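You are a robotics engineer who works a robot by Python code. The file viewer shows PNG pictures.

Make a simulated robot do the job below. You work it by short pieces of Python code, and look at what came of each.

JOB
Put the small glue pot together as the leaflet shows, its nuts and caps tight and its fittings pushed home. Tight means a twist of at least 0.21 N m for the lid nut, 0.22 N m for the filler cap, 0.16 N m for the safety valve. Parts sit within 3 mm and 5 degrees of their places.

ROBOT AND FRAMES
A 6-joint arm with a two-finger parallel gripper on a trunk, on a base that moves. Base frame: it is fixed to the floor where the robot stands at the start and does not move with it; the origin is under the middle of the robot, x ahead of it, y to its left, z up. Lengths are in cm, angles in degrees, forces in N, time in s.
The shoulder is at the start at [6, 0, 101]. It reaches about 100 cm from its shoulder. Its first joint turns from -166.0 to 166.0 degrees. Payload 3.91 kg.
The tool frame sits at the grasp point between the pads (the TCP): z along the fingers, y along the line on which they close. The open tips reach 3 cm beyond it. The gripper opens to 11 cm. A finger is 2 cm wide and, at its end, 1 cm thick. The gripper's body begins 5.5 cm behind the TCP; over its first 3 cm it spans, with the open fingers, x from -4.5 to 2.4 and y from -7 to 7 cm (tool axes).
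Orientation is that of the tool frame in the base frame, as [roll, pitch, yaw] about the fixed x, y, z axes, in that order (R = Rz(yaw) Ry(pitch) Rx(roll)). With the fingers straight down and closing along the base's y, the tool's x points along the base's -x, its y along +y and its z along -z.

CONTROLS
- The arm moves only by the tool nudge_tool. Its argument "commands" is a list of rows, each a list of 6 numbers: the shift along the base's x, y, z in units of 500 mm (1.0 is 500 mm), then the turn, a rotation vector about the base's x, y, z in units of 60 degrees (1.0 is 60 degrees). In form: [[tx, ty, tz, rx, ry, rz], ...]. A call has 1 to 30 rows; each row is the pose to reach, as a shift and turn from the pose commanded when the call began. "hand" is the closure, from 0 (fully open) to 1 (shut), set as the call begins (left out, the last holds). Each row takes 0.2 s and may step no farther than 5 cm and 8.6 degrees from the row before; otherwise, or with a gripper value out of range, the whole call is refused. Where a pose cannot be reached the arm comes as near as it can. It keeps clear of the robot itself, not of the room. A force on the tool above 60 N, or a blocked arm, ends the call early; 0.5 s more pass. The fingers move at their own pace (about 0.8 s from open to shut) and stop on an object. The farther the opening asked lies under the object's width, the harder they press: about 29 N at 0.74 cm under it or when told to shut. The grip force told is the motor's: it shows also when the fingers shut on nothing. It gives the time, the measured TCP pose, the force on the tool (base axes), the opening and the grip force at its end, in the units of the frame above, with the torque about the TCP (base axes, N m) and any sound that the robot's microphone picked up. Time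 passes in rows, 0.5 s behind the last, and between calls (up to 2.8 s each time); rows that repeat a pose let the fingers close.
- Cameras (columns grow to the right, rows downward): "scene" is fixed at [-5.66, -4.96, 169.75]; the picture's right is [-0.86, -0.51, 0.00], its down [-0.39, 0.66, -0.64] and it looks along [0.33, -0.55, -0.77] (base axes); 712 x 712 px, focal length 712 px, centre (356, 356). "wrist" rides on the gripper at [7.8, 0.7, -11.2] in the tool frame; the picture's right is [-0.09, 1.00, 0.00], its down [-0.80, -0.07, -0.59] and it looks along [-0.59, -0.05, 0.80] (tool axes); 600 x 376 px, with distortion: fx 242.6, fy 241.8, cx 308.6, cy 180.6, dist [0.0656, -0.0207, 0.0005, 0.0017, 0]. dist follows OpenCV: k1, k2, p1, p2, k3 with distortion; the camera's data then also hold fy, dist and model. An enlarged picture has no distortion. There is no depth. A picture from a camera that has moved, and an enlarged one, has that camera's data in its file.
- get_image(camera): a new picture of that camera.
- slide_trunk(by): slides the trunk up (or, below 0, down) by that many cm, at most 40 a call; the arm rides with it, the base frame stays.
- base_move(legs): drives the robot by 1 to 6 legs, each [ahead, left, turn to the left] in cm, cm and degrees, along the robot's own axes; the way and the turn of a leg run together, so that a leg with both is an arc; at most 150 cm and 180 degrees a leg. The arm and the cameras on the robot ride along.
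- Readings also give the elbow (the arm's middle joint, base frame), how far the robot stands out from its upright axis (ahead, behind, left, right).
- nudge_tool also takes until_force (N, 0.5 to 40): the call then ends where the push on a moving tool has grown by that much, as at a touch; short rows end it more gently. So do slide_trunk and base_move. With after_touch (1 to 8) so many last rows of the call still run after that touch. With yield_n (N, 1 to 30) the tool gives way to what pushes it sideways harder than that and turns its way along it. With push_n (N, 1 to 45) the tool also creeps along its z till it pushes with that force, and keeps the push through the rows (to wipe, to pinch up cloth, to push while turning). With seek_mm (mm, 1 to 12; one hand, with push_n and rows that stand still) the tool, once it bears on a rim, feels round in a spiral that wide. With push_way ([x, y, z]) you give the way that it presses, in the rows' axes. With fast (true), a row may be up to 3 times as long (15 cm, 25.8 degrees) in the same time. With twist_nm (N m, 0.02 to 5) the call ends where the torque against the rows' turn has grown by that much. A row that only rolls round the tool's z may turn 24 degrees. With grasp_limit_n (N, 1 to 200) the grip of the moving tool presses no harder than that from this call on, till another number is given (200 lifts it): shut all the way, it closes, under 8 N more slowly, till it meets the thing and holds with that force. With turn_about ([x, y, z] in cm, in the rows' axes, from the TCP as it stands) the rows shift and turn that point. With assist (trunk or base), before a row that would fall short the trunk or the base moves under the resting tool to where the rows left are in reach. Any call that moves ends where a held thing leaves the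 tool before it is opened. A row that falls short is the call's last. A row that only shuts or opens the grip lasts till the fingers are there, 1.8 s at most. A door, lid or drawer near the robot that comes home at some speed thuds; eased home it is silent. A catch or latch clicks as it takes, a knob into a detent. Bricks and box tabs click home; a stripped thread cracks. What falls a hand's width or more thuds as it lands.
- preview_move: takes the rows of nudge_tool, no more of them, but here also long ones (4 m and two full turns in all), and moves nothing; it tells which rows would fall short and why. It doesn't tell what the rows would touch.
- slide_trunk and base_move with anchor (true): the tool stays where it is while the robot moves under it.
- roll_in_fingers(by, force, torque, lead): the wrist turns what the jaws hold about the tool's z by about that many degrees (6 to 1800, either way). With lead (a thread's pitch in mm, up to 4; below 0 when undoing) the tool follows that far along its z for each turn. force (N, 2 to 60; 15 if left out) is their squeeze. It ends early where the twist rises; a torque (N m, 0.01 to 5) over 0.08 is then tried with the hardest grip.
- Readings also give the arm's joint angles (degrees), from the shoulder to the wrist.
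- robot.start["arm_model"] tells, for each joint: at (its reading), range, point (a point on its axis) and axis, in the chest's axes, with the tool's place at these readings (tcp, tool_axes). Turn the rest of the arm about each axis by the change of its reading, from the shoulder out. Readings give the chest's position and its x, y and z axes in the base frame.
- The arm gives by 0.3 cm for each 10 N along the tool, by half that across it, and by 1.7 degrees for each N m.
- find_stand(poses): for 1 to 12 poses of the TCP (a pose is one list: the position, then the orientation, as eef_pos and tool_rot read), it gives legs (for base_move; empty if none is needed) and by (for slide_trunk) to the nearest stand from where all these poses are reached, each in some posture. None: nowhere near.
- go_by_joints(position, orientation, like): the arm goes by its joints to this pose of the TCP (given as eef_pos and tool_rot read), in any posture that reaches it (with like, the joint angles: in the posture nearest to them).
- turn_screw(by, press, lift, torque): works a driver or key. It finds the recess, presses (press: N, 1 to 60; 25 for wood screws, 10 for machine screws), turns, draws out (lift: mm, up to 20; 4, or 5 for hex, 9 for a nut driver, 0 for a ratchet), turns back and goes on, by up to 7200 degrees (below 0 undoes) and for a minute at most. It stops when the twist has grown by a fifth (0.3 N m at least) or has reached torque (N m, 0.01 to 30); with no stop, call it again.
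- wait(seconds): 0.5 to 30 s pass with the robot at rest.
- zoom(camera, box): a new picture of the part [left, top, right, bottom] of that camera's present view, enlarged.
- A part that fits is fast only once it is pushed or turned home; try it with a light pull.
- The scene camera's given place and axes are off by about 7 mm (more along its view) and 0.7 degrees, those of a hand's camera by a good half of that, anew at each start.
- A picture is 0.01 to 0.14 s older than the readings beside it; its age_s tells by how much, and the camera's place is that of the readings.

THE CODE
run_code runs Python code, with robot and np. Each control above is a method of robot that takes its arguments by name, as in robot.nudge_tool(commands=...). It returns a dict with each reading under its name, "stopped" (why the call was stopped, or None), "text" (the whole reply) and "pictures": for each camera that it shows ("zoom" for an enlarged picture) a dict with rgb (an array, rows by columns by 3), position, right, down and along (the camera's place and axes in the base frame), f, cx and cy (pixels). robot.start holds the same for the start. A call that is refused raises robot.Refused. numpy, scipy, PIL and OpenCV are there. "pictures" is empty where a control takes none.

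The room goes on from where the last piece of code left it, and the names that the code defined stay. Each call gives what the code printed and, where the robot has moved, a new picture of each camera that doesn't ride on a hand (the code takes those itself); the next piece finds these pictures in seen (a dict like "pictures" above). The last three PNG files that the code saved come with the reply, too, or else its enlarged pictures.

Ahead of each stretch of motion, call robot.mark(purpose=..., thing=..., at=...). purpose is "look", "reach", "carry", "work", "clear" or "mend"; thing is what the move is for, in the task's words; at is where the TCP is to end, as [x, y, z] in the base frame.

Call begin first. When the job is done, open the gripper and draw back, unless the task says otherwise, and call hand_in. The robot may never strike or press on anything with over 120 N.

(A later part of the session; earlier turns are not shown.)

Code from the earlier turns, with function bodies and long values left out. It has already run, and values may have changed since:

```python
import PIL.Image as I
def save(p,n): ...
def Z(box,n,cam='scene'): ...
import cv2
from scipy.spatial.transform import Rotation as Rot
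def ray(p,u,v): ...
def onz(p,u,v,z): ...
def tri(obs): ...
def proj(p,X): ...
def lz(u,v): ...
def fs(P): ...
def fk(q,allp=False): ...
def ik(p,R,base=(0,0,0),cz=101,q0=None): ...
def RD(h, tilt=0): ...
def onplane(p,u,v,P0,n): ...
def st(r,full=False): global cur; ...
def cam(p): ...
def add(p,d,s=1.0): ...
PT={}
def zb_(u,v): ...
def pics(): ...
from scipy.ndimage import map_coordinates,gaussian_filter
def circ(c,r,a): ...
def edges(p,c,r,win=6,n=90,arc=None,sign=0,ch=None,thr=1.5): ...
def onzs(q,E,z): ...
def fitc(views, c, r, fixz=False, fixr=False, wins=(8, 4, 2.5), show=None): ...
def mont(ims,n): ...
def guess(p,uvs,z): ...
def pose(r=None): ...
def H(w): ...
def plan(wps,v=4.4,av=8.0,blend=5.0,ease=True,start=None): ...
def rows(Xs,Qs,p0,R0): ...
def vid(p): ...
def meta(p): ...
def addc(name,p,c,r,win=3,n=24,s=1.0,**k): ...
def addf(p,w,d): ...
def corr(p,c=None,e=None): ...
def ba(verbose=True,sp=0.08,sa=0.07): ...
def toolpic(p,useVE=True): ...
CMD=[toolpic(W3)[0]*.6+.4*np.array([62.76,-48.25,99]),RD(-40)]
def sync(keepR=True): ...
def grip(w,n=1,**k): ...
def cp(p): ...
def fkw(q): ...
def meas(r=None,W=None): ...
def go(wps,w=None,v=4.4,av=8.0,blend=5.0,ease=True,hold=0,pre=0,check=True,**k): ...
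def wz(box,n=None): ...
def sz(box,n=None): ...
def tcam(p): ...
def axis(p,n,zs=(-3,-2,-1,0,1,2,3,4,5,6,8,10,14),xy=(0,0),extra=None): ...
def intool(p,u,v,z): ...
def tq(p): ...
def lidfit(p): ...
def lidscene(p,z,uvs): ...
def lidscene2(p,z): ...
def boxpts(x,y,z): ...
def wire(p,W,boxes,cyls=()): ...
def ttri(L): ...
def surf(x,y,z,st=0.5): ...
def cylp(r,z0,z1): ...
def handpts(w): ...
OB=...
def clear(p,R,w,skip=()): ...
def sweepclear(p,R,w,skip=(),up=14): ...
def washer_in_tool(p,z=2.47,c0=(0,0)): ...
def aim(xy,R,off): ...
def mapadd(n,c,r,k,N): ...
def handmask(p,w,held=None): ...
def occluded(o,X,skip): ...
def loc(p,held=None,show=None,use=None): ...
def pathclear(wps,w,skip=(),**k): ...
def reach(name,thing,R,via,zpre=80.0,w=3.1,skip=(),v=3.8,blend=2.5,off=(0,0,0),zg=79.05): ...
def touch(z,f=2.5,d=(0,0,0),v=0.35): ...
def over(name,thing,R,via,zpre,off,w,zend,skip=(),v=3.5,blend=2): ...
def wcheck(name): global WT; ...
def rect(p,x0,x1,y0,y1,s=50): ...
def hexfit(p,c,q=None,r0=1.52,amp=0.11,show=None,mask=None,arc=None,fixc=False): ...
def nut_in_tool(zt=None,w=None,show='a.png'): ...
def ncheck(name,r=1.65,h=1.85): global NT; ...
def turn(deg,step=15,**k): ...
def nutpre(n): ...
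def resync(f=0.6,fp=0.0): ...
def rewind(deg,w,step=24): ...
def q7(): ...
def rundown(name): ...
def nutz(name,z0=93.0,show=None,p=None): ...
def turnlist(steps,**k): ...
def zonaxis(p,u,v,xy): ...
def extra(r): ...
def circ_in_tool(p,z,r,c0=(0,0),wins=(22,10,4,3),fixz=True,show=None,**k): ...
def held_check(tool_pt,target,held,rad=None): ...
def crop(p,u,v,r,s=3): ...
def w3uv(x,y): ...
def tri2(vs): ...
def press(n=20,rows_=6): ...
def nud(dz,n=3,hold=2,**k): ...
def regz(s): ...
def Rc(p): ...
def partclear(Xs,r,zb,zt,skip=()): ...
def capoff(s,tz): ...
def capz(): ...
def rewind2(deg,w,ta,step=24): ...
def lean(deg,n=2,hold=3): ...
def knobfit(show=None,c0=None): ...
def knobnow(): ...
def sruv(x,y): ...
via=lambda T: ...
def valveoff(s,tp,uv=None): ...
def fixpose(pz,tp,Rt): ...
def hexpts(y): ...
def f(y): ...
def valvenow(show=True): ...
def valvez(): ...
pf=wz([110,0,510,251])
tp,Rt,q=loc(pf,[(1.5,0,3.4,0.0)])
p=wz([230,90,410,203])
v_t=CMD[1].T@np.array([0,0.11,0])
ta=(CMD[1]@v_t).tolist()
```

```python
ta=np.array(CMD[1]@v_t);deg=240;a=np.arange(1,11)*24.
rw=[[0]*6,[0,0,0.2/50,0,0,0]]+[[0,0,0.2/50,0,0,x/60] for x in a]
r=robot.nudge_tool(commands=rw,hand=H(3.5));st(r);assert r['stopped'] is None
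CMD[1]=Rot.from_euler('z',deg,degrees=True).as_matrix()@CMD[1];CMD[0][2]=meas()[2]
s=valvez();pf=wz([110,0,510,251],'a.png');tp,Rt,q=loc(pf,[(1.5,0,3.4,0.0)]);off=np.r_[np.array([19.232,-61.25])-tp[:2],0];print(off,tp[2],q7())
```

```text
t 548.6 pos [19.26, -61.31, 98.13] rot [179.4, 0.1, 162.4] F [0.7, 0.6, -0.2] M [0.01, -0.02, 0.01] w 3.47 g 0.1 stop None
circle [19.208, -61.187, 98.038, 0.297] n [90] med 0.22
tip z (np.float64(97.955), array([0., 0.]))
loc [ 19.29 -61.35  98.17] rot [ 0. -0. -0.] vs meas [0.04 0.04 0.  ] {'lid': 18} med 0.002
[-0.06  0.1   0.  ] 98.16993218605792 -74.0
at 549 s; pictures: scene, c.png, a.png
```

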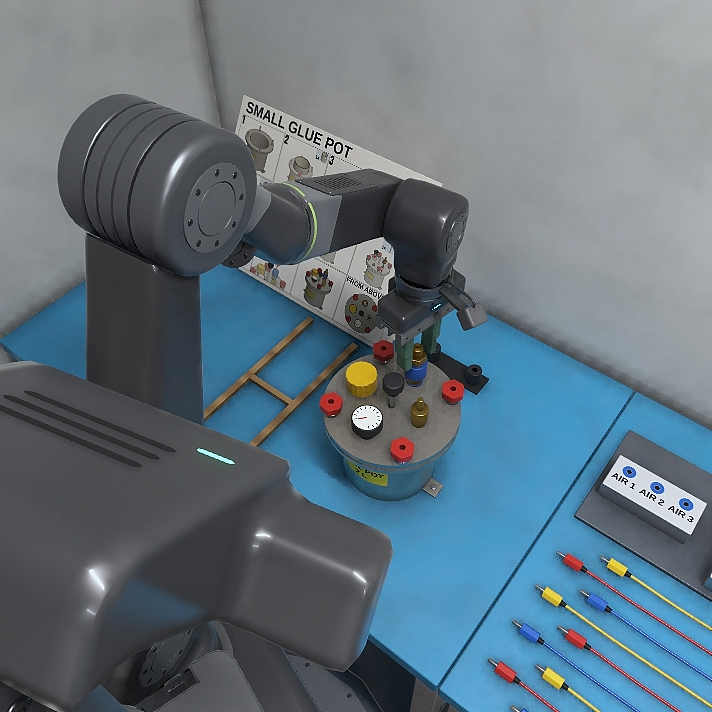

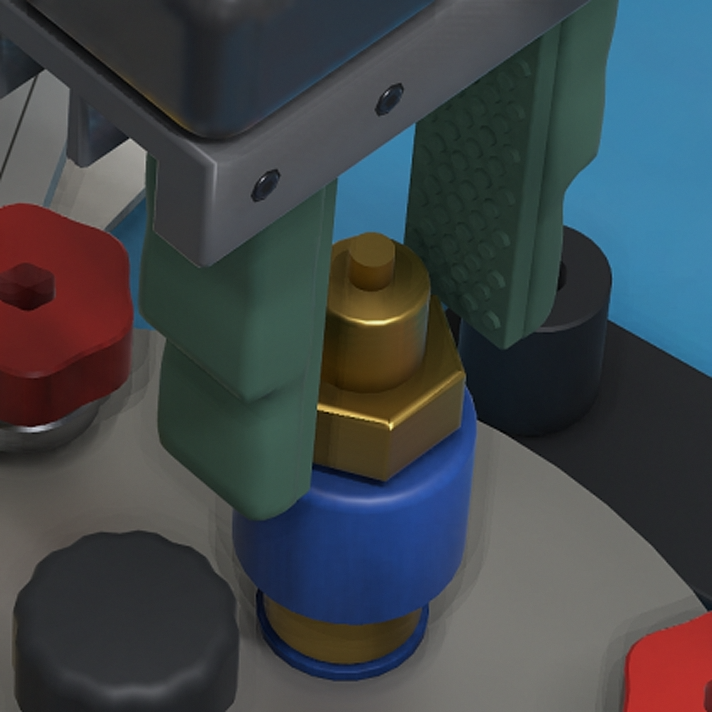

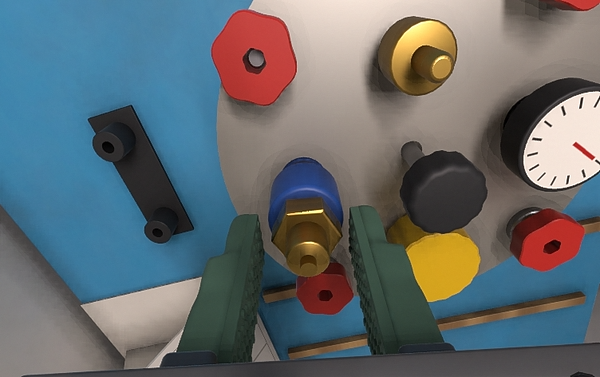

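```python
grip(0)
xdir=CMD[1][:,0];ta=(xdir*(off@xdir)).tolist();print(ta)
r=turnlist([8.0]*30,twist_nm=0.12,turn_about=ta)
s=valvez()
```

```text
t 549.3 pos [19.28, -61.26, 98.08] rot [179.7, -0.1, 161.9] F [1.4, 1.9, -0.3] M [0.16, 0.14, 0.01] w 2.38 g 28.9 stop None
[-0.08628066472931996, 0.028034287374623865, 0.0]
t 555.7 pos [19.15, -60.93, 98.06] rot [180.0, 0.1, -78.0] F [1.4, 4.7, 0.0] M [-0.03, 0.05, 0.05] w 2.38 g 29.6 stop None
   turned 240.0 q7 166.7 []
circle [19.226, -61.255, 97.884, 0.297] n [90] med 0.2
tip z (np.float64(97.882), array([-0.01, -0.  ]))
at 556 s; pictures: scene, c.png
```

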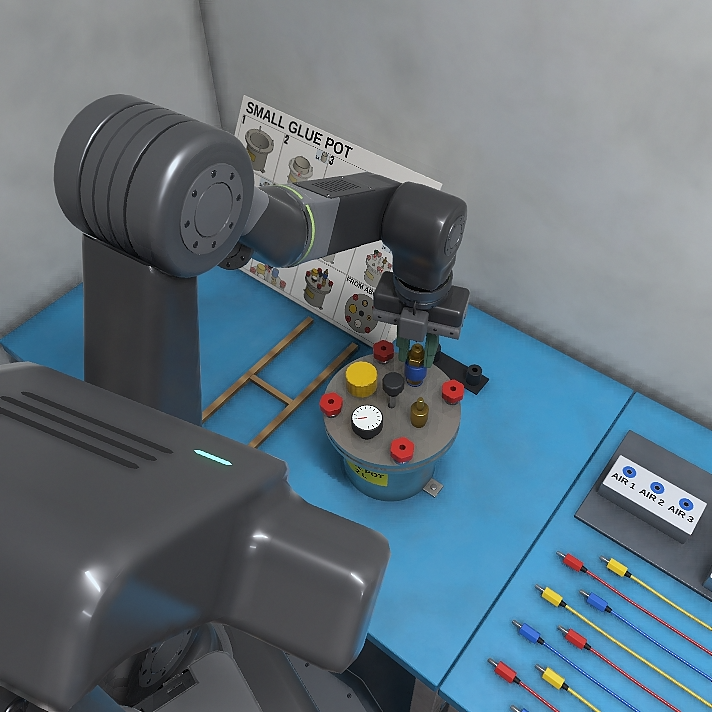

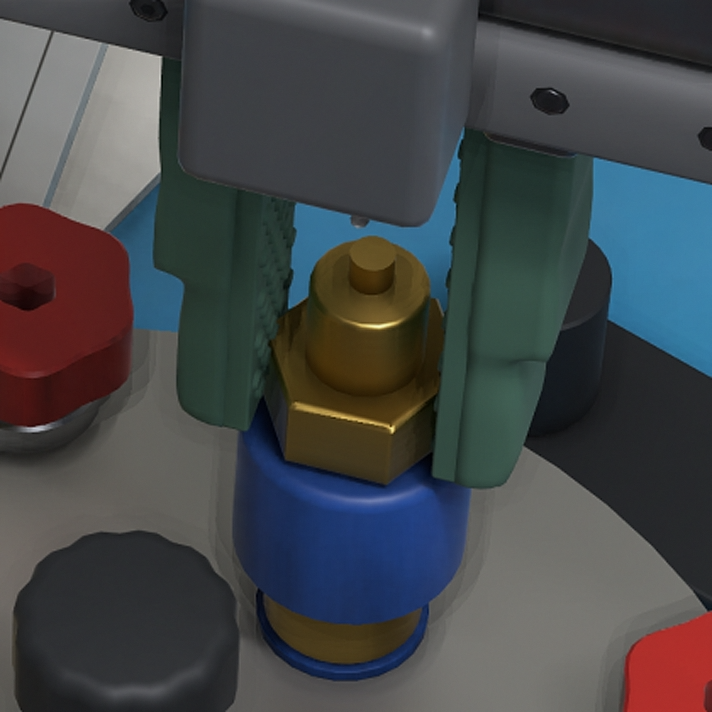

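```python
pf=wz([110,0,510,251]);tp,Rt,q=loc(pf,[(1.5,0,3.4,0.0)]);off=np.r_[np.array([19.232,-61.25])-tp[:2],0];print(off)
pz=wz([270,120,350,200]);qz=fixpose(pz,tp,Rt)
x=fitc([(qz,dict(sign=0))],[19.232,-61.25,97.88],0.295,fixz=True,fixr=True,wins=(14,6,3),show='a.png');print(x[:2]-tp[:2])
```

```text
loc [ 19.14 -61.13  98.02] rot [-0.01  0.   -0.  ] vs meas [ 0.05 -0.1   0.  ] {'lid': 50} med 0.002
[ 0.09 -0.12  0.  ]
circle [19.141, -61.232, 97.88, 0.299] n [90] med 0.24
[-0.  -0.1]
at 556 s; pictures: a.png
```

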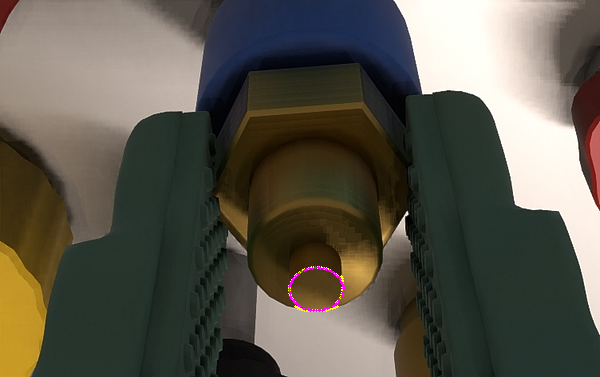

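```python
CMD[1]=RD(-258.0)
rewind(240,3.5)
pf=wz([110,0,510,251]);tp,Rt,q=loc(pf,[(1.5,0,3.4,0.0)]);pz=wz([270,120,350,200]);qz=fixpose(pz,tp,Rt)
x=fitc([(qz,dict(sign=0))],[19.232,-61.25,97.88],0.295,fixz=True,fixr=True,wins=(14,6,3),show='a.png');off=np.r_[x[:2]-tp[:2],0];print(off,np.array([19.232,-61.25])-tp[:2],tp[2])
assert np.linalg.norm(off)<0.25 and tp[2]>97.85
grip(0)
xdir=CMD[1][:,0];ta=(xdir*(off@xdir)).tolist();print(ta)
r=turnlist([7.5]*30,twist_nm=0.12,turn_about=ta)
s=valvez()
```

```text
t 559.3 pos [19.18, -60.92, 98.06] rot [180.0, 0.1, 162.1] F [0.5, 0.4, -0.2] M [0.0, 0.0, -0.01] w 3.46 g 0.1 stop None
loc [ 19.14 -61.06  97.98] rot [-0.  0.  0.] vs meas [-0.06 -0.03 -0.03] {'lid': 19} med 0.003
circle [19.212, -61.227, 97.88, 0.299] n [90] med 0.27
[ 0.07 -0.17  0.  ] [ 0.09 -0.19] 97.97964939055744
t 560.0 pos [19.03, -61.05, 98.16] rot [180.0, 0.1, 162.2] F [-1.7, -1.5, 1.5] M [-0.05, 0.06, -0.02] w 2.37 g 28.7 stop None
[0.11416395279181976, -0.037094116861865936, -0.0]
t 566.4 pos [19.29, -61.22, 98.09] rot [179.8, -0.1, -50.4] F [0.8, -0.2, -0.4] M [-0.03, 0.04, -0.05] w 2.37 g 28.9 stop stopped in row 30: the torque grew by the amount asked; the commanded pose is now the measured one
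   turned 212.9 q7 139.2 ['stopped in row 30: the torque grew by the amount asked; the commanded pose is now the measured one']
circle [19.176, -61.13, 97.958, 0.297] n [90] med 0.17
tip z (np.float64(97.798), array([-0., -0.]))
at 566 s; pictures: scene, a.png, c.png
```

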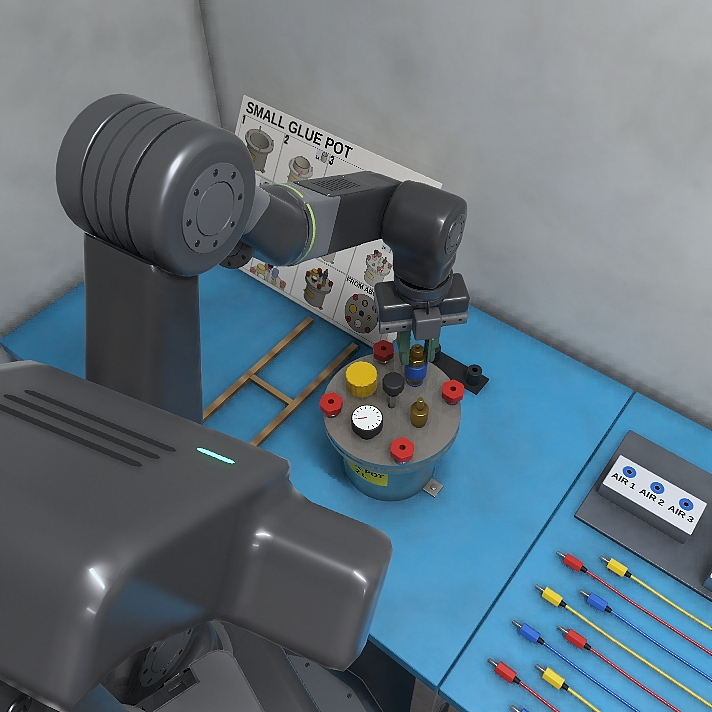

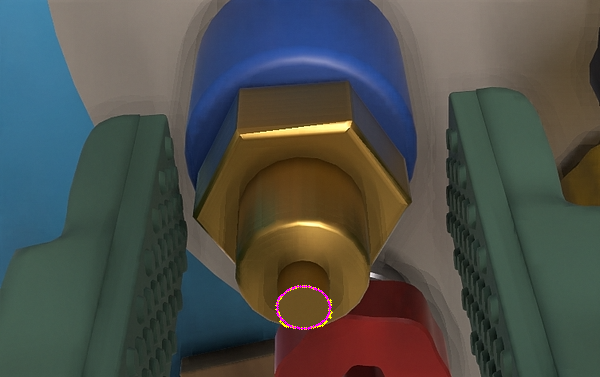

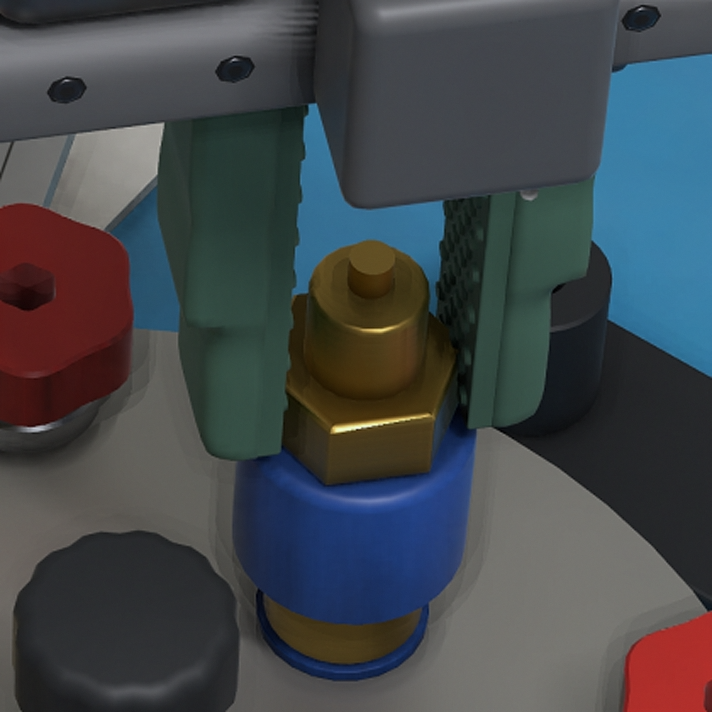

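```python
ta=(Rot.from_euler('z',-213,degrees=True).as_matrix()@np.array(ta)).tolist()
r=turnlist([1.6]*18,twist_nm=0.27,turn_about=ta)
s=valvez()
```

```text
t 573.0 pos [19.24, -61.23, 98.09] rot [180.0, -0.2, -78.5] F [1.8, -3.4, -0.7] M [-0.06, -0.01, 0.12] w 2.37 g 28.8 stop None
   turned 27.9 q7 167.1 []
circle [19.185, -61.154, 97.92, 0.297] n [90] med 0.2
tip z (np.float64(97.791), array([-0., -0.]))
at 573 s; pictures: scene, c.png
```

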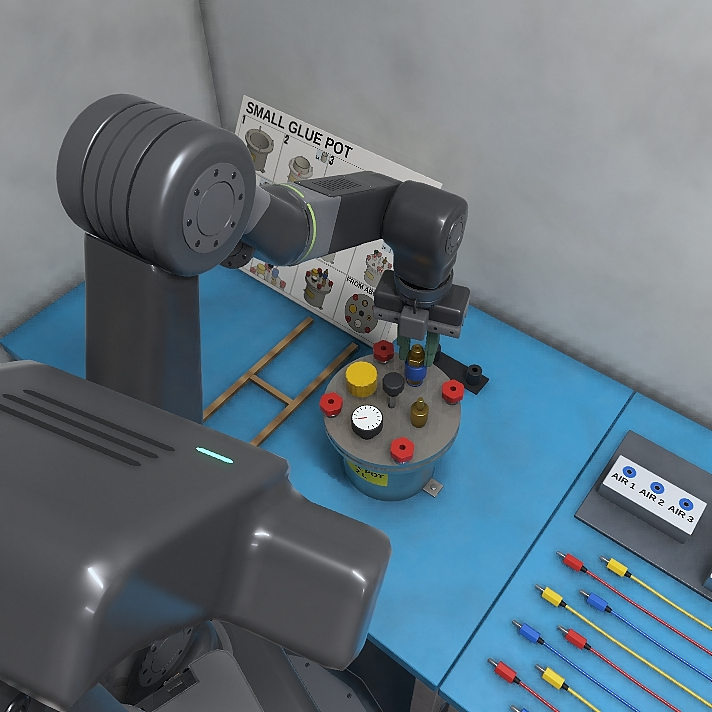

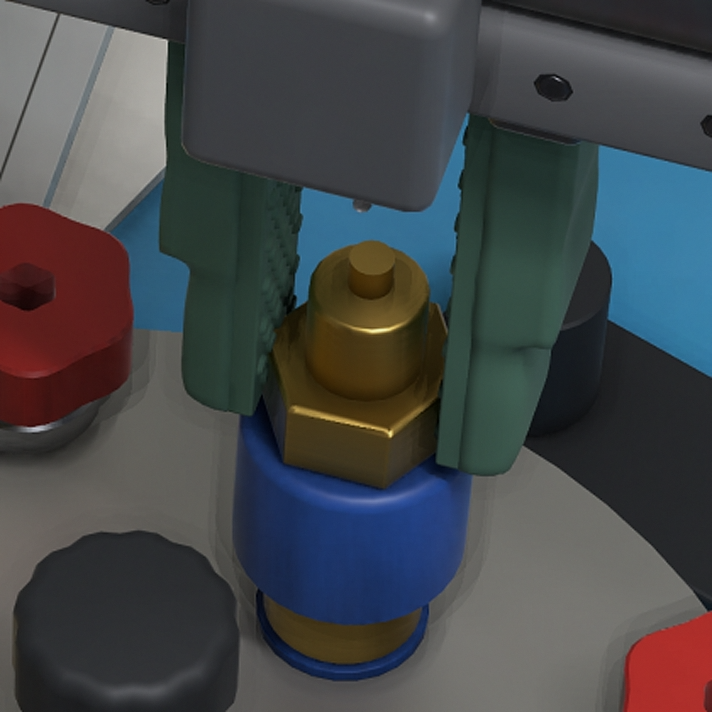

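```python
sA=sz([400,345,440,392]);sA2=sz([400,345,440,392])
CMD[1]=RD(-258.5)
rewind(60,3.5)
pf=wz([110,0,510,251]);tp,Rt,q=loc(pf,[(1.5,0,3.4,0.0)]);pz=wz([270,120,350,200]);qz=fixpose(pz,tp,Rt)
x=fitc([(qz,dict(sign=0))],[19.232,-61.25,97.8],0.295,fixz=True,fixr=True,wins=(14,6,3));off=np.r_[x[:2]-tp[:2],0];print(off,np.array([19.232,-61.25])-tp[:2],tp[2])
assert np.linalg.norm(off)<0.3 and tp[2]>97.8
grip(0)
xdir=CMD[1][:,0];ta=(xdir*(off@xdir)).tolist();print(ta)
r=turnlist([2.0]*28,twist_nm=0.23,turn_about=ta)
sB=sz([400,345,440,392]);mont([sA,sB],'a.png')
s=valvez()
```

```text
t 574.9 pos [19.04, -61.3, 98.08] rot [-179.9, 0.1, -18.8] F [0.0, -0.9, -0.3] M [0.03, -0.03, -0.03] w 3.48 g 0.1 stop None
loc [ 19.26 -61.37  97.95] rot [ 0. -0. -0.] vs meas [ 0.16 -0.01  0.03] {'lid': 47} med 0.008
circle [19.244, -61.24, 97.8, 0.298] n [90] med 0.21
[-0.02  0.13  0.  ] [-0.03  0.12] 97.94717420293895
t 575.6 pos [18.98, -61.13, 97.85] rot [-179.7, 0.2, -18.6] F [1.9, 3.1, 0.7] M [0.07, -0.06, 0.02] w 2.37 g 28.9 stop None
[-0.05420477221209879, 0.018136663076844296, -0.0]
t 576.5 pos [18.99, -61.13, 97.85] rot [-179.6, 0.3, -20.2] F [-1.5, 1.6, -0.3] M [0.0, 0.02, 0.0] w 2.37 g 29.0 stop stopped in row 3: the torque grew by the amount asked; the commanded pose is now the measured one
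   turned 1.5 q7 108.7 ['stopped in row 3: the torque grew by the amount asked; the commanded pose is now the measured one']
circle [19.248, -61.289, 97.757, 0.295] n [69] med 0.28
tip z (np.float64(97.803), array([0., 0.]))
at 576 s; pictures: scene, a.png, c.png
```

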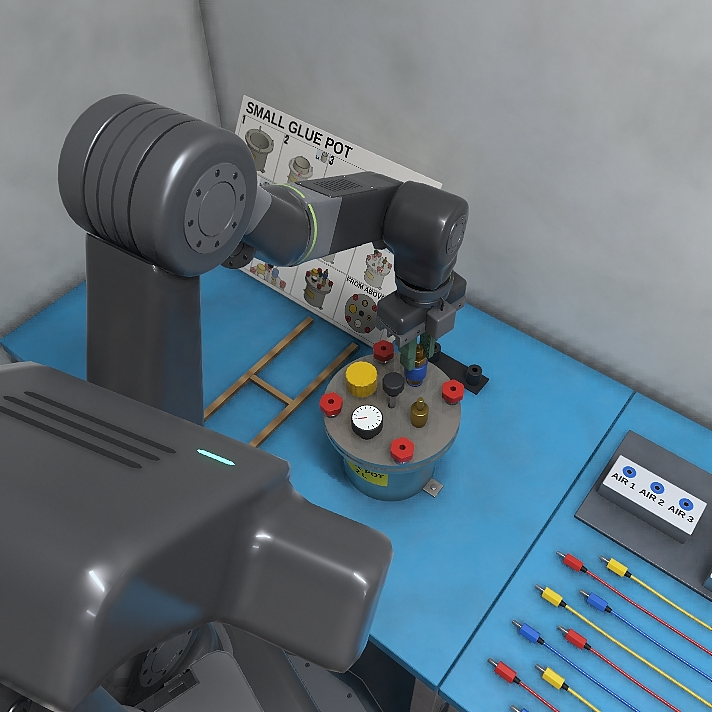

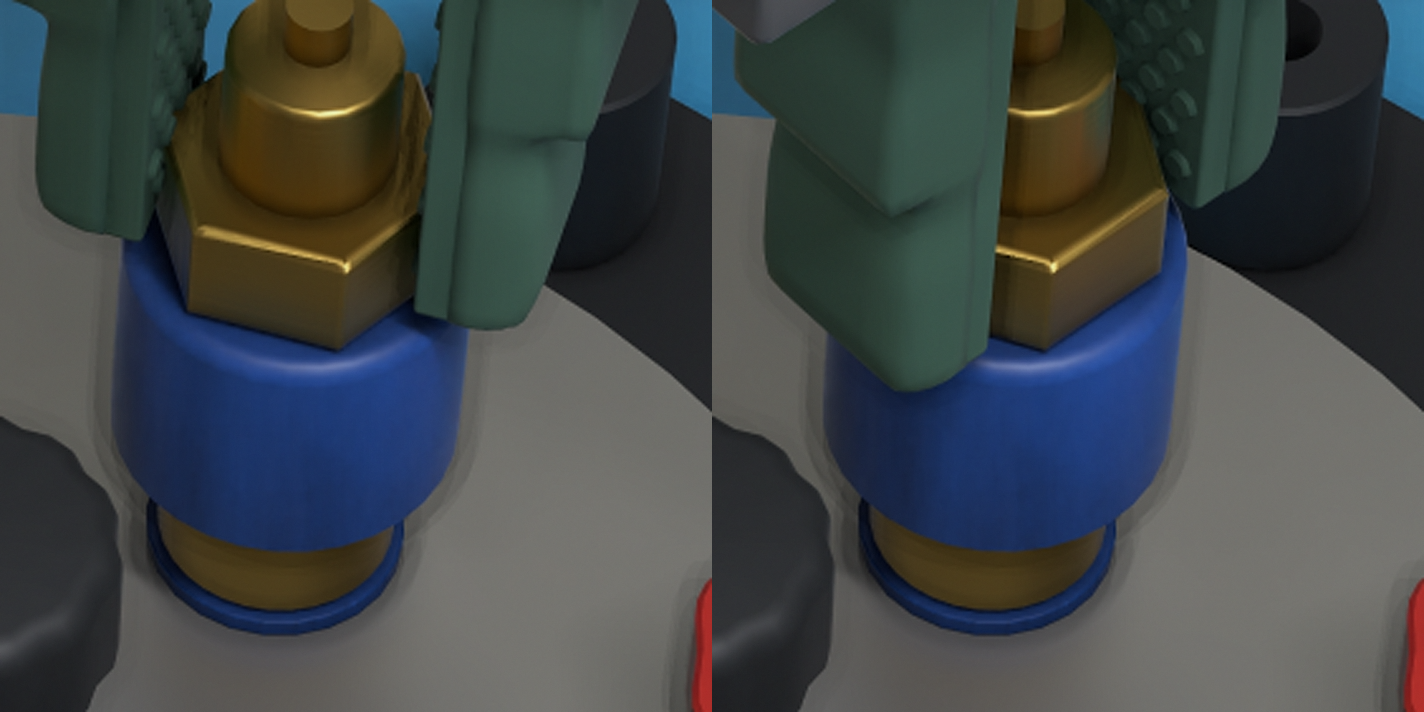

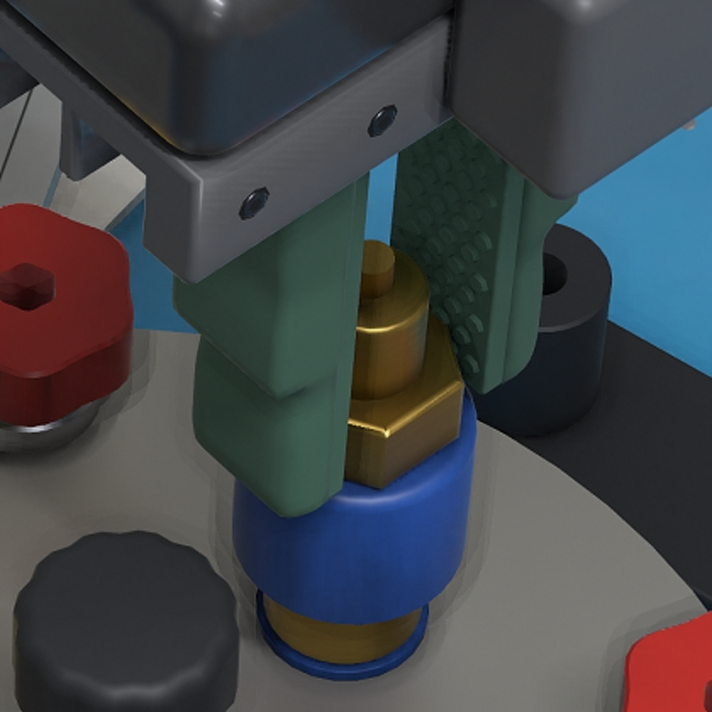

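```python
r=lean(0.8,n=2,hold=3)
```

```text
t 577.5 pos [18.99, -61.13, 97.85] rot [-179.6, 0.2, -20.5] F [-1.8, 1.9, 1.3] M [-0.04, 0.03, 0.08] w 2.37 g 29.2 stop None
    ['mean force: [-1.75, 1.93, 1.19]']
  dq7 0.3999999999999915
at 578 s; pictures: scene
```

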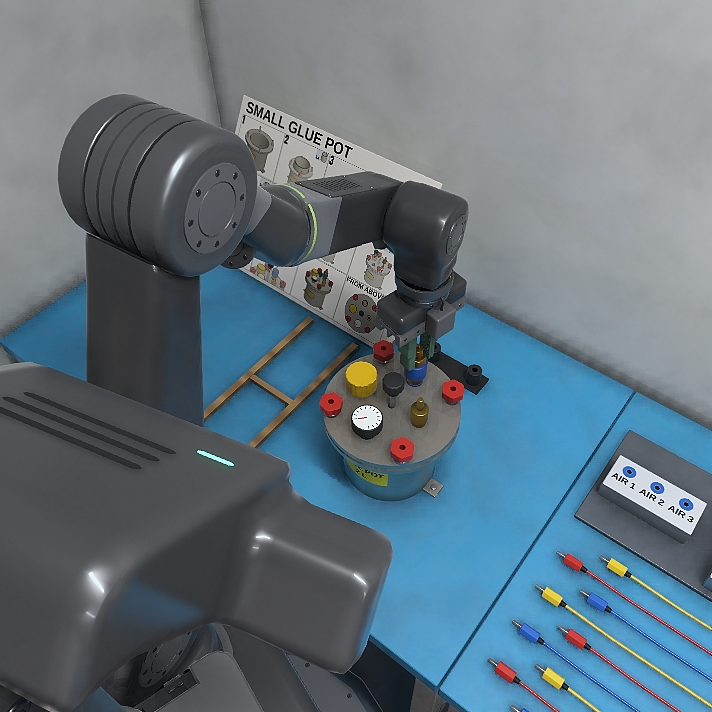

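```python
Ms=[]
for i in range(5):
    r=robot.wait(seconds=0.5);Ms.append(r['moment'][2])
print(Ms,np.mean(Ms),r['joint angles'][6]);st(r)
sC=sz([402,362,432,392]);save(sC,'a.png')
def silh(s,z,r_,arc):
    c=np.array([19.232,-61.25,z]);E=edges(s,c,r_,6,n=240,arc=arc,sign=0);X=onzs(corr(s),E,z)
    a=np.degrees(np.arctan2(X[:,1]-c[1],X[:,0]-c[0]))%360;return a,np.linalg.norm(X[:,:2]-c[:2],axis=1)
def facets(s,z,r_,arc):
    a,d=silh(s,z,r_,arc);o=[]
    for n in(12,16,20,24,28,32,36,40,48,64):
        t=np.radians(a);A=np.c_[np.ones(len(t)),np.cos(t),np.sin(t),np.cos(2*t),np.sin(2*t),np.cos(n*t),np.sin(n*t)];w=np.linalg.lstsq(A,d,rcond=None)[0]
        o.append((n,round(float(np.hypot(w[5],w[6]))*1000,1),round(float(np.degrees(np.arctan2(w[6],w[5]))/n%(360/n)),1)))
    return o
for ss in(sA,sA2,sB,sC): print(facets(ss,91.95,1.56,(55,175)))
for ss in(sA,sA2,sB,sC): print(facets(ss,90.48,1.09,(60,170)))
```

```text
[0.07, 0.06, 0.06, 0.06, 0.07] 0.064 109.1
t 580.1 pos [18.99, -61.13, 97.85] rot [-179.6, 0.2, -20.5] F [-2.8, 1.2, 2.0] M [-0.03, 0.02, 0.07] w 2.37 g 28.6 stop None
[(12, 2.7, 9.7), (16, 3.0, 3.3), (20, 3.3, 16.1), (24, 2.5, 10.6), (28, 2.4, 5.8), (32, 3.6, 2.0), (36, 1.5, 10.0), (40, 1.1, 7.6), (48, 1.7, 3.7), (64, 1.0, 3.8)]
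[(12, 2.7, 9.9), (16, 3.0, 3.4), (20, 3.4, 16.0), (24, 2.5, 10.6), (28, 2.5, 5.8), (32, 3.7, 2.0), (36, 1.8, 0.1), (40, 1.2, 7.8), (48, 1.5, 3.6), (64, 0.7, 4.0)]
[(12, 3.2, 10.6), (16, 2.8, 3.0), (20, 3.4, 16.2), (24, 2.7, 9.9), (28, 2.6, 6.0), (32, 3.1, 1.2), (36, 1.7, 0.1), (40, 1.3, 7.5), (48, 1.7, 3.3), (64, 1.3, 4.6)]
[(12, 1.8, 11.4), (16, 3.0, 3.1), (20, 2.2, 15.8), (24, 2.0, 10.1), (28, 1.4, 5.7), (32, 2.9, 0.6), (36, 0.7, 0.6), (40, 0.9, 7.5), (48, 1.0, 4.0), (64, 1.0, 4.8)]
[(12, 1.8, 27.3), (16, 1.3, 6.4), (20, 3.3, 12.7), (24, 6.1, 14.4), (28, 6.9, 3.9), (32, 2.2, 6.3), (36, 1.4, 6.1), (40, 3.9, 7.4), (48, 2.5, 3.6), (64, 2.0, 4.5)]
[(12, 1.1, 1.5), (16, 1.5, 10.6), (20, 4.1, 14.1), (24, 5.8, 0.6), (28, 7.4, 4.8), (32, 3.5, 8.1), (36, 1.0, 0.8), (40, 2.2, 6.5), (48, 1.6, 2.2), (64, 0.5, 1.5)]
[(12, 0.9, 0.5), (16, 1.9, 10.4), (20, 4.0, 14.2), (24, 5.5, 1.0), (28, 7.2, 4.8), (32, 4.9, 8.3), (36, 2.0, 0.2), (40, 0.8, 5.9), (48, 1.6, 2.9), (64, 0.5, 0.8)]
[(12, 0.9, 16.5), (16, 2.3, 18.7), (20, 3.6, 2.0), (24, 3.6, 7.1), (28, 2.2, 10.3), (32, 1.8, 0.3), (36, 1.7, 9.0), (40, 3.0, 2.2), (48, 3.0, 6.9), (64, 3.1, 4.1)]
at 580 s; pictures: scene, a.png
```

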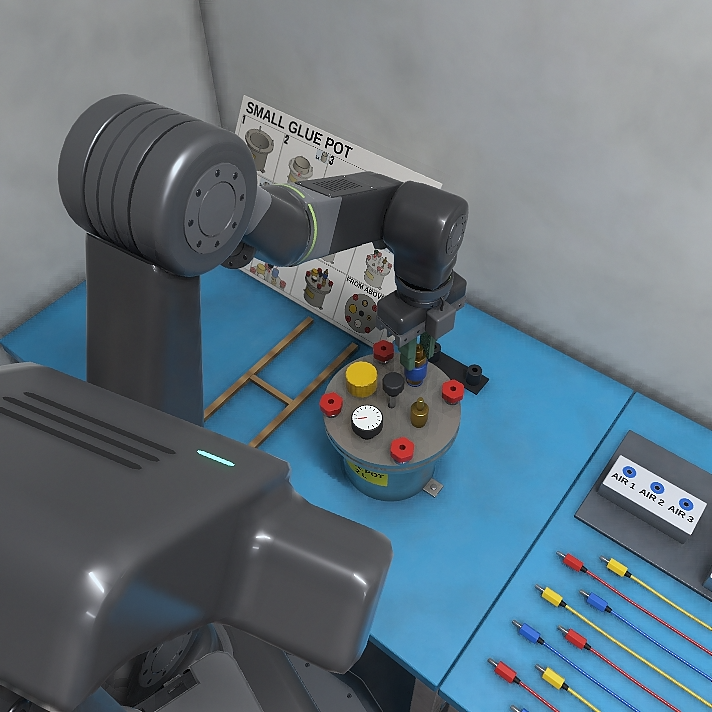

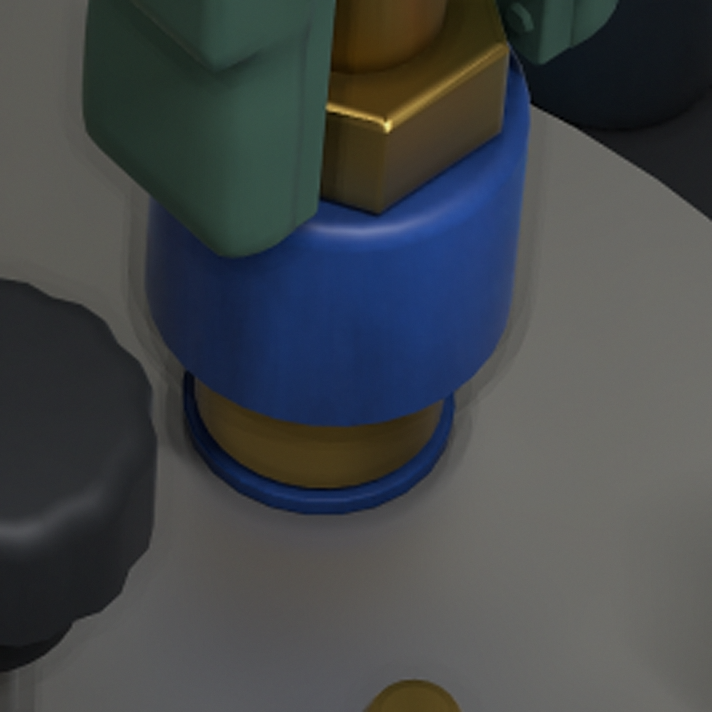

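```python
sB2=sz([400,345,440,392])
r=turnlist([0.7,1.0]+[1.5]*26,twist_nm=0.19,turn_about=ta)
sD=sz([400,345,440,392])
def unroll(s,z0=92.1,z1=94.2):
    a=np.radians(np.arange(50,180,0.5));z=np.arange(z1,z0,-0.02);A,Z=np.meshgrid(a,z)
    X=np.c_[19.232+1.56*np.cos(A.ravel()),-61.25+1.56*np.sin(A.ravel()),Z.ravel()];uv=proj(corr(s),X).astype(np.float32)-.5
    g=cv2.remap(s['rgb'][...,2].astype(np.float32),uv[:,0].reshape(A.shape),uv[:,1].reshape(A.shape),cv2.INTER_CUBIC)
    h=gaussian_filter(g,1.5)-gaussian_filter(g,12);return h
U_=[unroll(x) for x in(sA,sB2,sD)]
I.fromarray(cv2.resize(np.clip(np.vstack(U_)*25+128,0,255).astype(np.uint8),None,fx=3,fy=3)).save('a.png');mont([sB2,sD],'b.png')
```

```text
t 582.4 pos [18.99, -61.11, 97.85] rot [-179.8, 0.1, -25.8] F [-0.2, -1.5, 0.0] M [-0.04, -0.01, -0.08] w 2.37 g 29.0 stop stopped in row 6: the torque grew by the amount asked; the commanded pose is now the measured one
   turned 5.2 q7 114.3 ['stopped in row 6: the torque grew by the amount asked; the commanded pose is now the measured one']
at 582 s; pictures: scene, a.png, b.png
```

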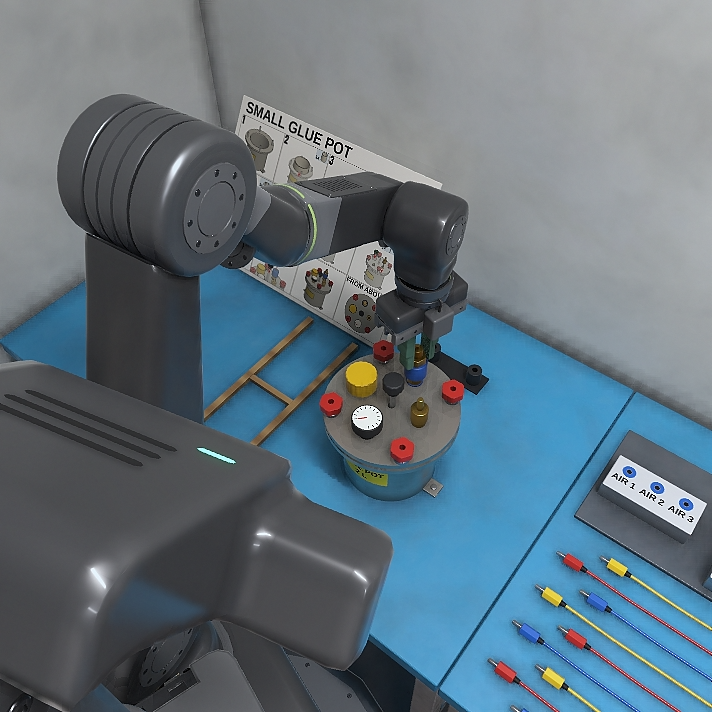

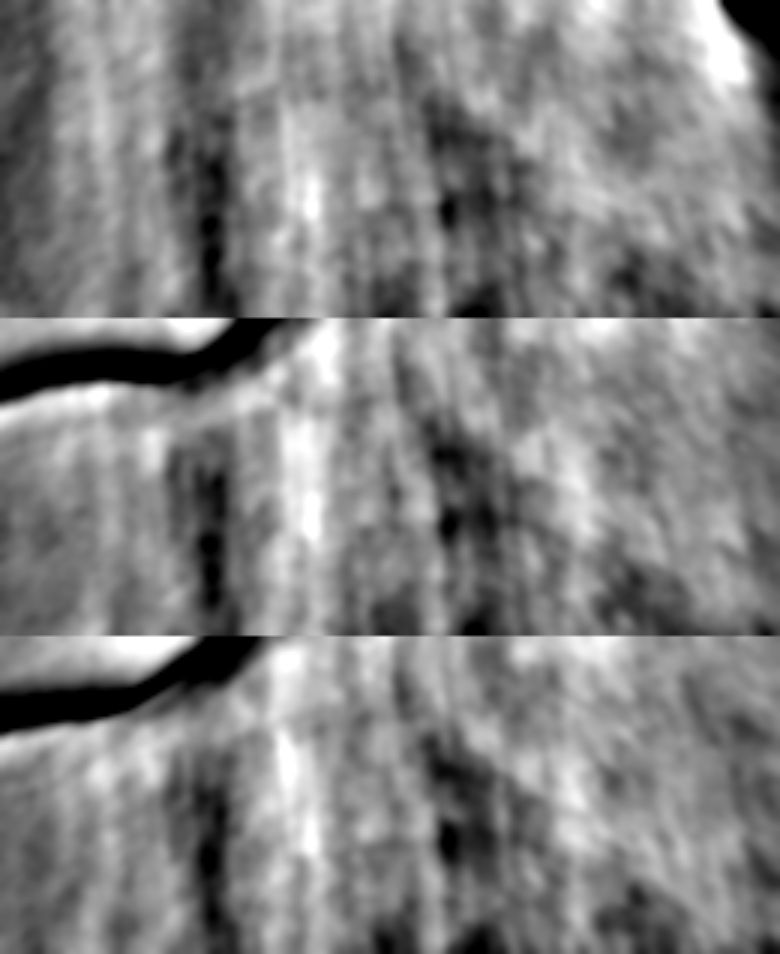

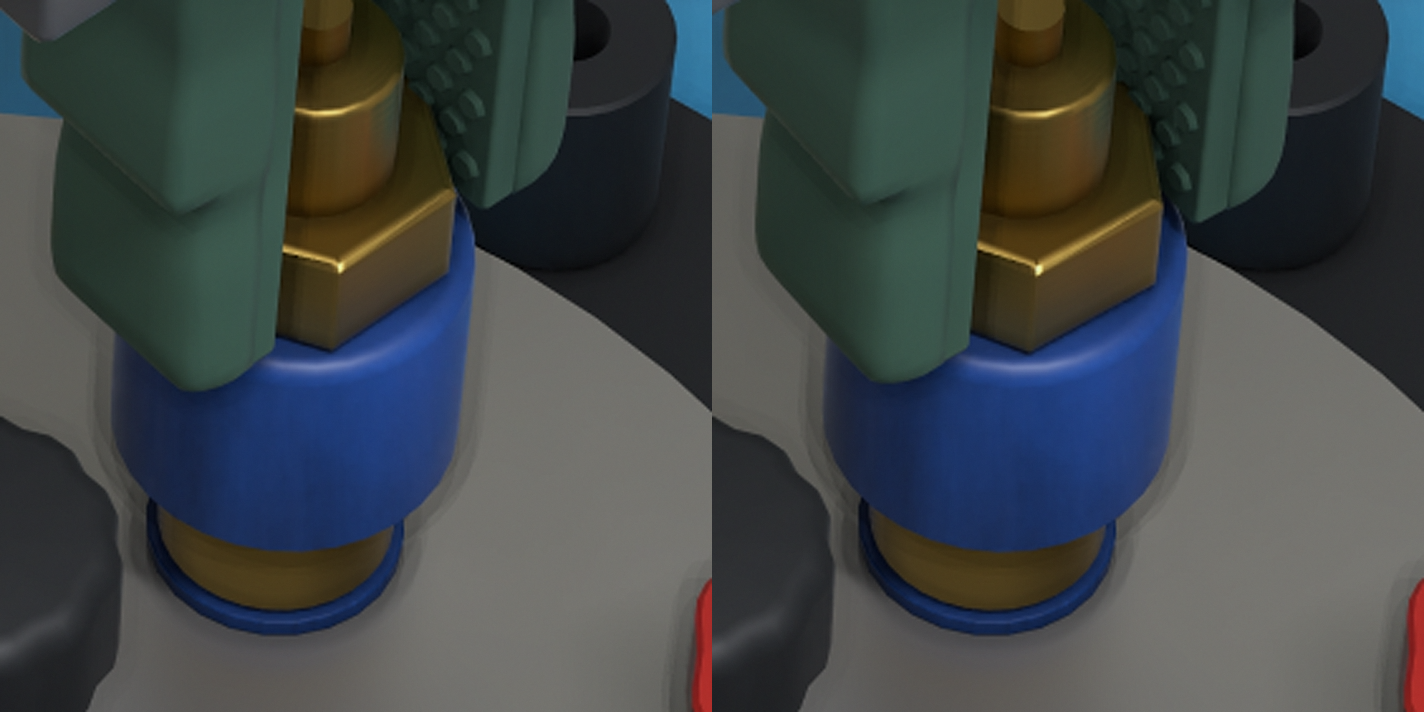

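```python
r=turnlist([0.8]*8+[0.5,0.4,0.3,0.25,0.2,0.15,0.1,0.1],twist_nm=0.42,turn_about=ta)
r=robot.wait(seconds=0.5);print(r['moment']);st(r);extra(r)
```

```text
t 586.3 pos [18.99, -61.1, 97.85] rot [-179.8, 0.2, -33.9] F [-0.2, -2.1, 1.2] M [-0.05, 0.03, 0.05] w 2.37 g 29.0 stop None
   turned 8.1 q7 122.4 []
[-0.03, 0.02, 0.03]
t 586.8 pos [18.99, -61.1, 97.85] rot [-179.8, 0.2, -33.9] F [0.8, -1.7, 1.3] M [-0.03, 0.02, 0.03] w 2.37 g 29.2 stop None
    ['mean force: [-0.24, -1.29, 1.52]']
at 587 s; pictures: scene
```

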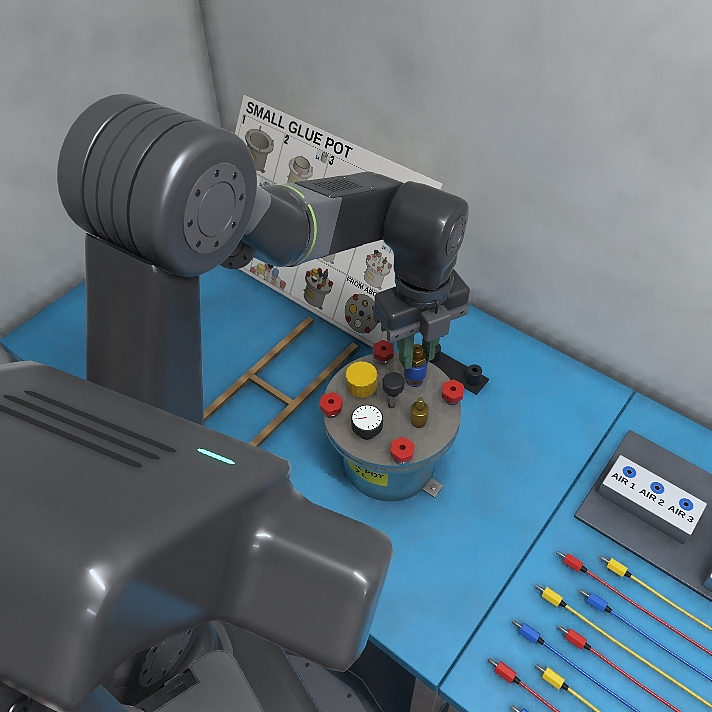

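```python
sE=sz([400,345,440,392]);U_=[unroll(x) for x in(sA,sD,sE)]
I.fromarray(cv2.resize(np.clip(np.vstack(U_)*25+128,0,255).astype(np.uint8),None,fx=3,fy=3)).save('a.png');mont([sD,sE],'b.png')
print(cur['text'])
```

```text
time: 586.8
eef_pos: [18.99, -61.1, 97.85]
tool_rot: [-179.8, 0.2, -33.9]
ft_force: [0.8, -1.7, 1.3]
mean force: [-0.24, -1.29, 1.52]
moment: [-0.03, 0.02, 0.03]
gripper_width: 2.37
grasp_force: 29.2
joint angles: [66.3, 31.8, 0.0, 86.7, 0.0, 61.6, 122.4]
elbow: [26.53, -32.09, 140.38]
trunk travel left (down, up): [-42.5, 11.5]
robot x, y, heading: [22.05, -11.19, -25.3]
stands out: [30.3, 28.0, 28.0, 52.3]
chest position: [21.38, -10.99, 100.99]
chest axes: [[0.9048, -0.4259, 0.0], [0.4259, 0.9048, 0.0016], [-0.0006, -0.0014, 1.0]]
at 587 s; pictures: a.png, b.png
```

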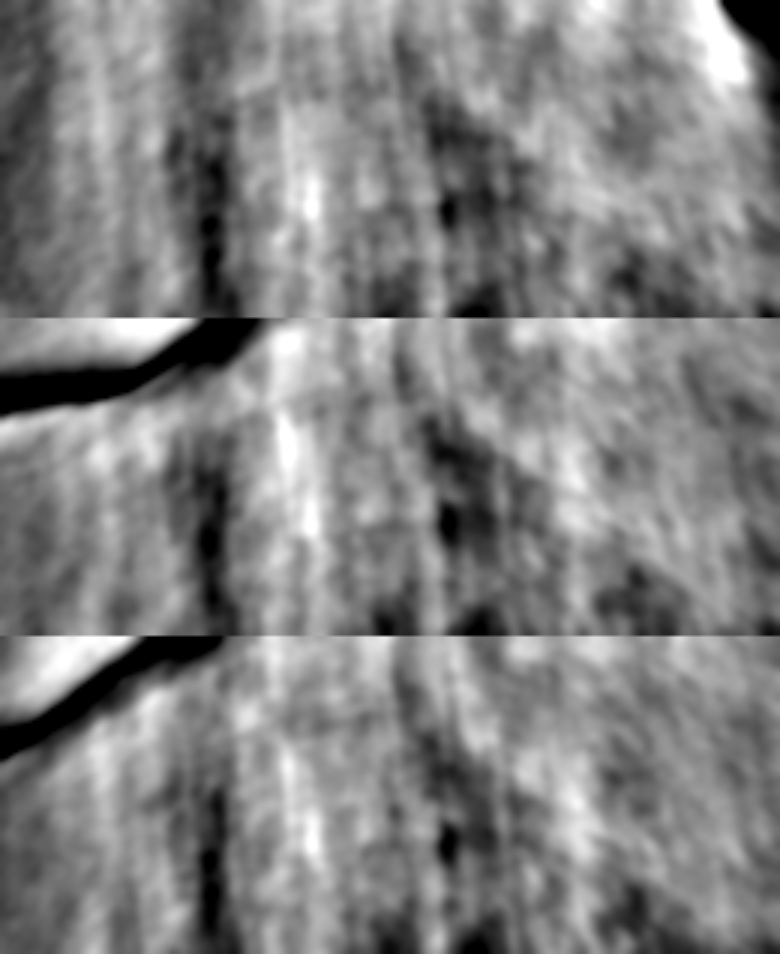

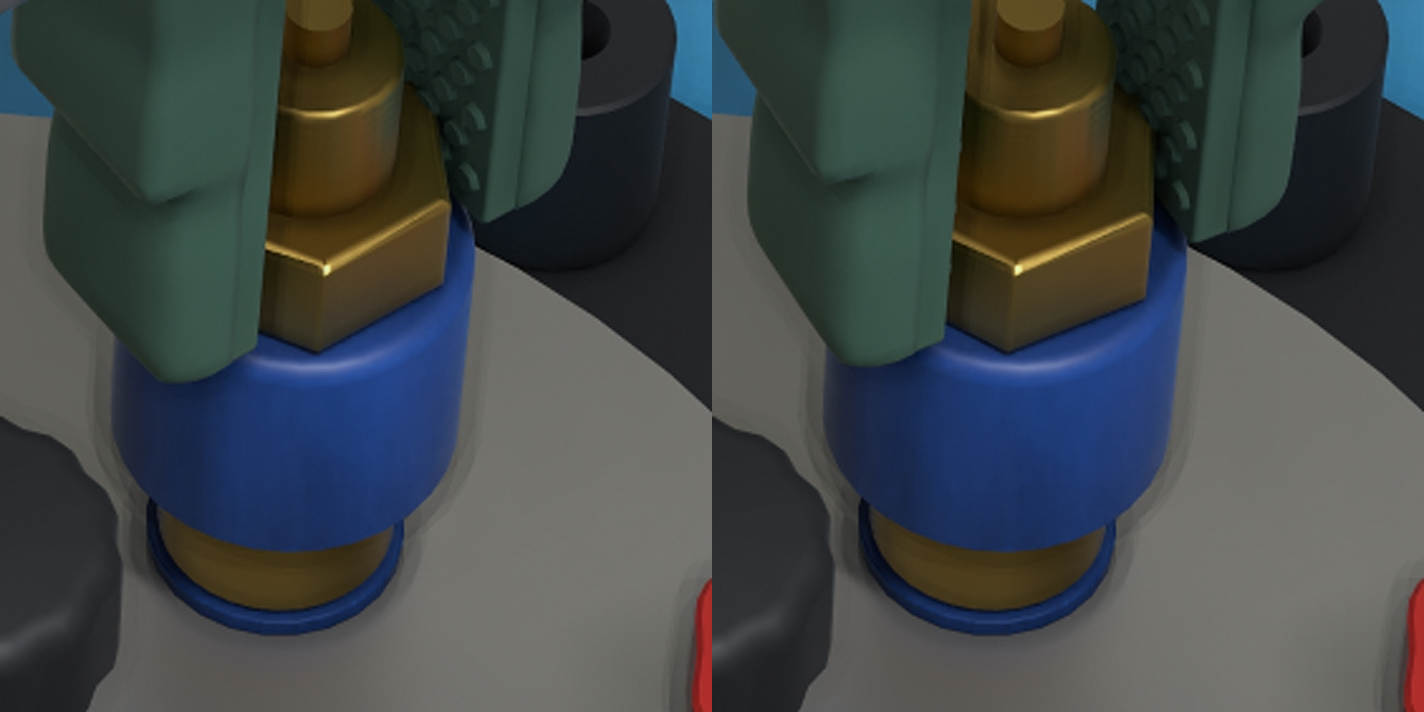

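```python
r=turnlist([1.5]*4,twist_nm=0.22,turn_about=ta)
```

```text
t 587.7 pos [18.99, -61.11, 97.85] rot [-179.6, 0.3, -35.4] F [-0.6, 1.2, 1.3] M [0.03, 0.02, -0.07] w 2.37 g 29.2 stop stopped in row 3: the torque grew by the amount asked; the commanded pose is now the measured one
   turned 1.5 q7 123.9 ['stopped in row 3: the torque grew by the amount asked; the commanded pose is now the measured one']
at 588 s; pictures: scene
```

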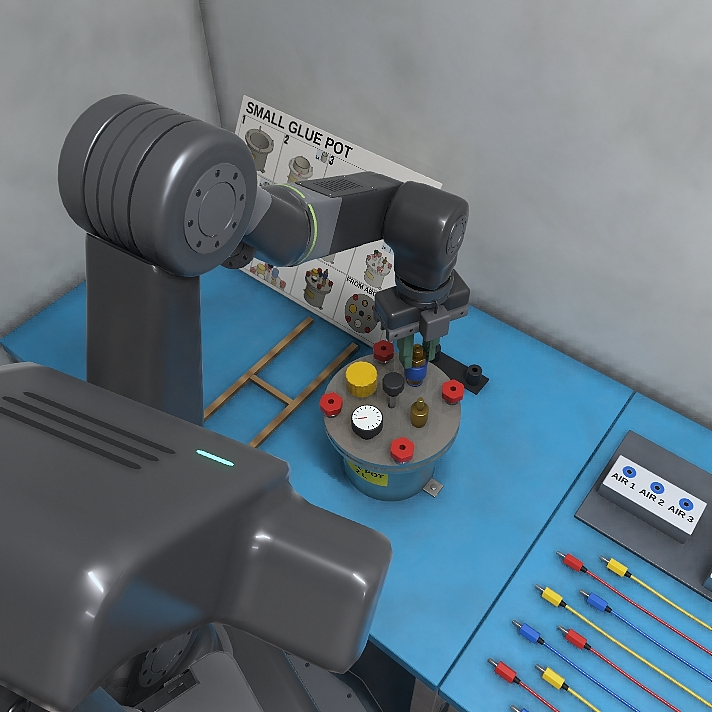

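```python
robot.mark(purpose='clear',thing='safety valve',at=[36,-52,110])
grip(4.2)
m=meas();hnow=cur['tool_rot'][2]-180;CMD[0]=m.copy();CMD[1]=RD(hnow)
OB['valveon']=(PT['regon'][:2].copy(),1.4,94.5,95.8);OB['valvetop']=(PT['regon'][:2].copy(),0.85,95.8,97.85)
wps=[(m+[0,0,6.5],RD(hnow)),([36,-52,110],RD(-185))]
Xs,Qs,_,_=plan(wps,start=CMD,v=2.5,blend=1.5);print([clear(x,q.as_matrix(),4.2,('regon',))[0] for x,q in zip(Xs,Qs)])
go(wps,v=2.5,blend=1.5)
sF=sz([310,330,480,500],'a.png');Wf=robot.get_image(camera='wrist')['pictures']['wrist'];save(Wf,'b.png')
```

```text
t 588.5 pos [18.94, -61.16, 97.83] rot [-179.6, 0.3, -35.3] F [0.6, 0.3, 0.1] M [-0.01, 0.07, 0.01] w 4.18 g 0.0 stop None
[(0.6, 'valveon'), (1.14, 'valvetop'), (2.52, 'valvetop'), (3.95, 'valvetop'), (4.61, 'valvetop'), (5.62, 'valvetop'), (7.3, 'valvetop'), (9.33, 'valvetop'), (11.54, 'valvetop'), (12.96, 'neck'), (14.2, 'neck'), (15.17, 'neck'), (15.69, 'neck')]
t 591.5 pos [35.99, -51.94, 109.96] rot [-179.5, 0.0, -5.1] F [0.3, 0.0, 0.1] M [0.03, -0.05, -0.01] w 4.18 g 0.1 stop None
   cmd [ 36. -52. 110.] meas [ 35.97 -51.91 110.01] err [-0.03  0.09  0.01] [ 0.5  -0.04 -0.1 ]
at 592 s; pictures: scene, a.png, b.png
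```

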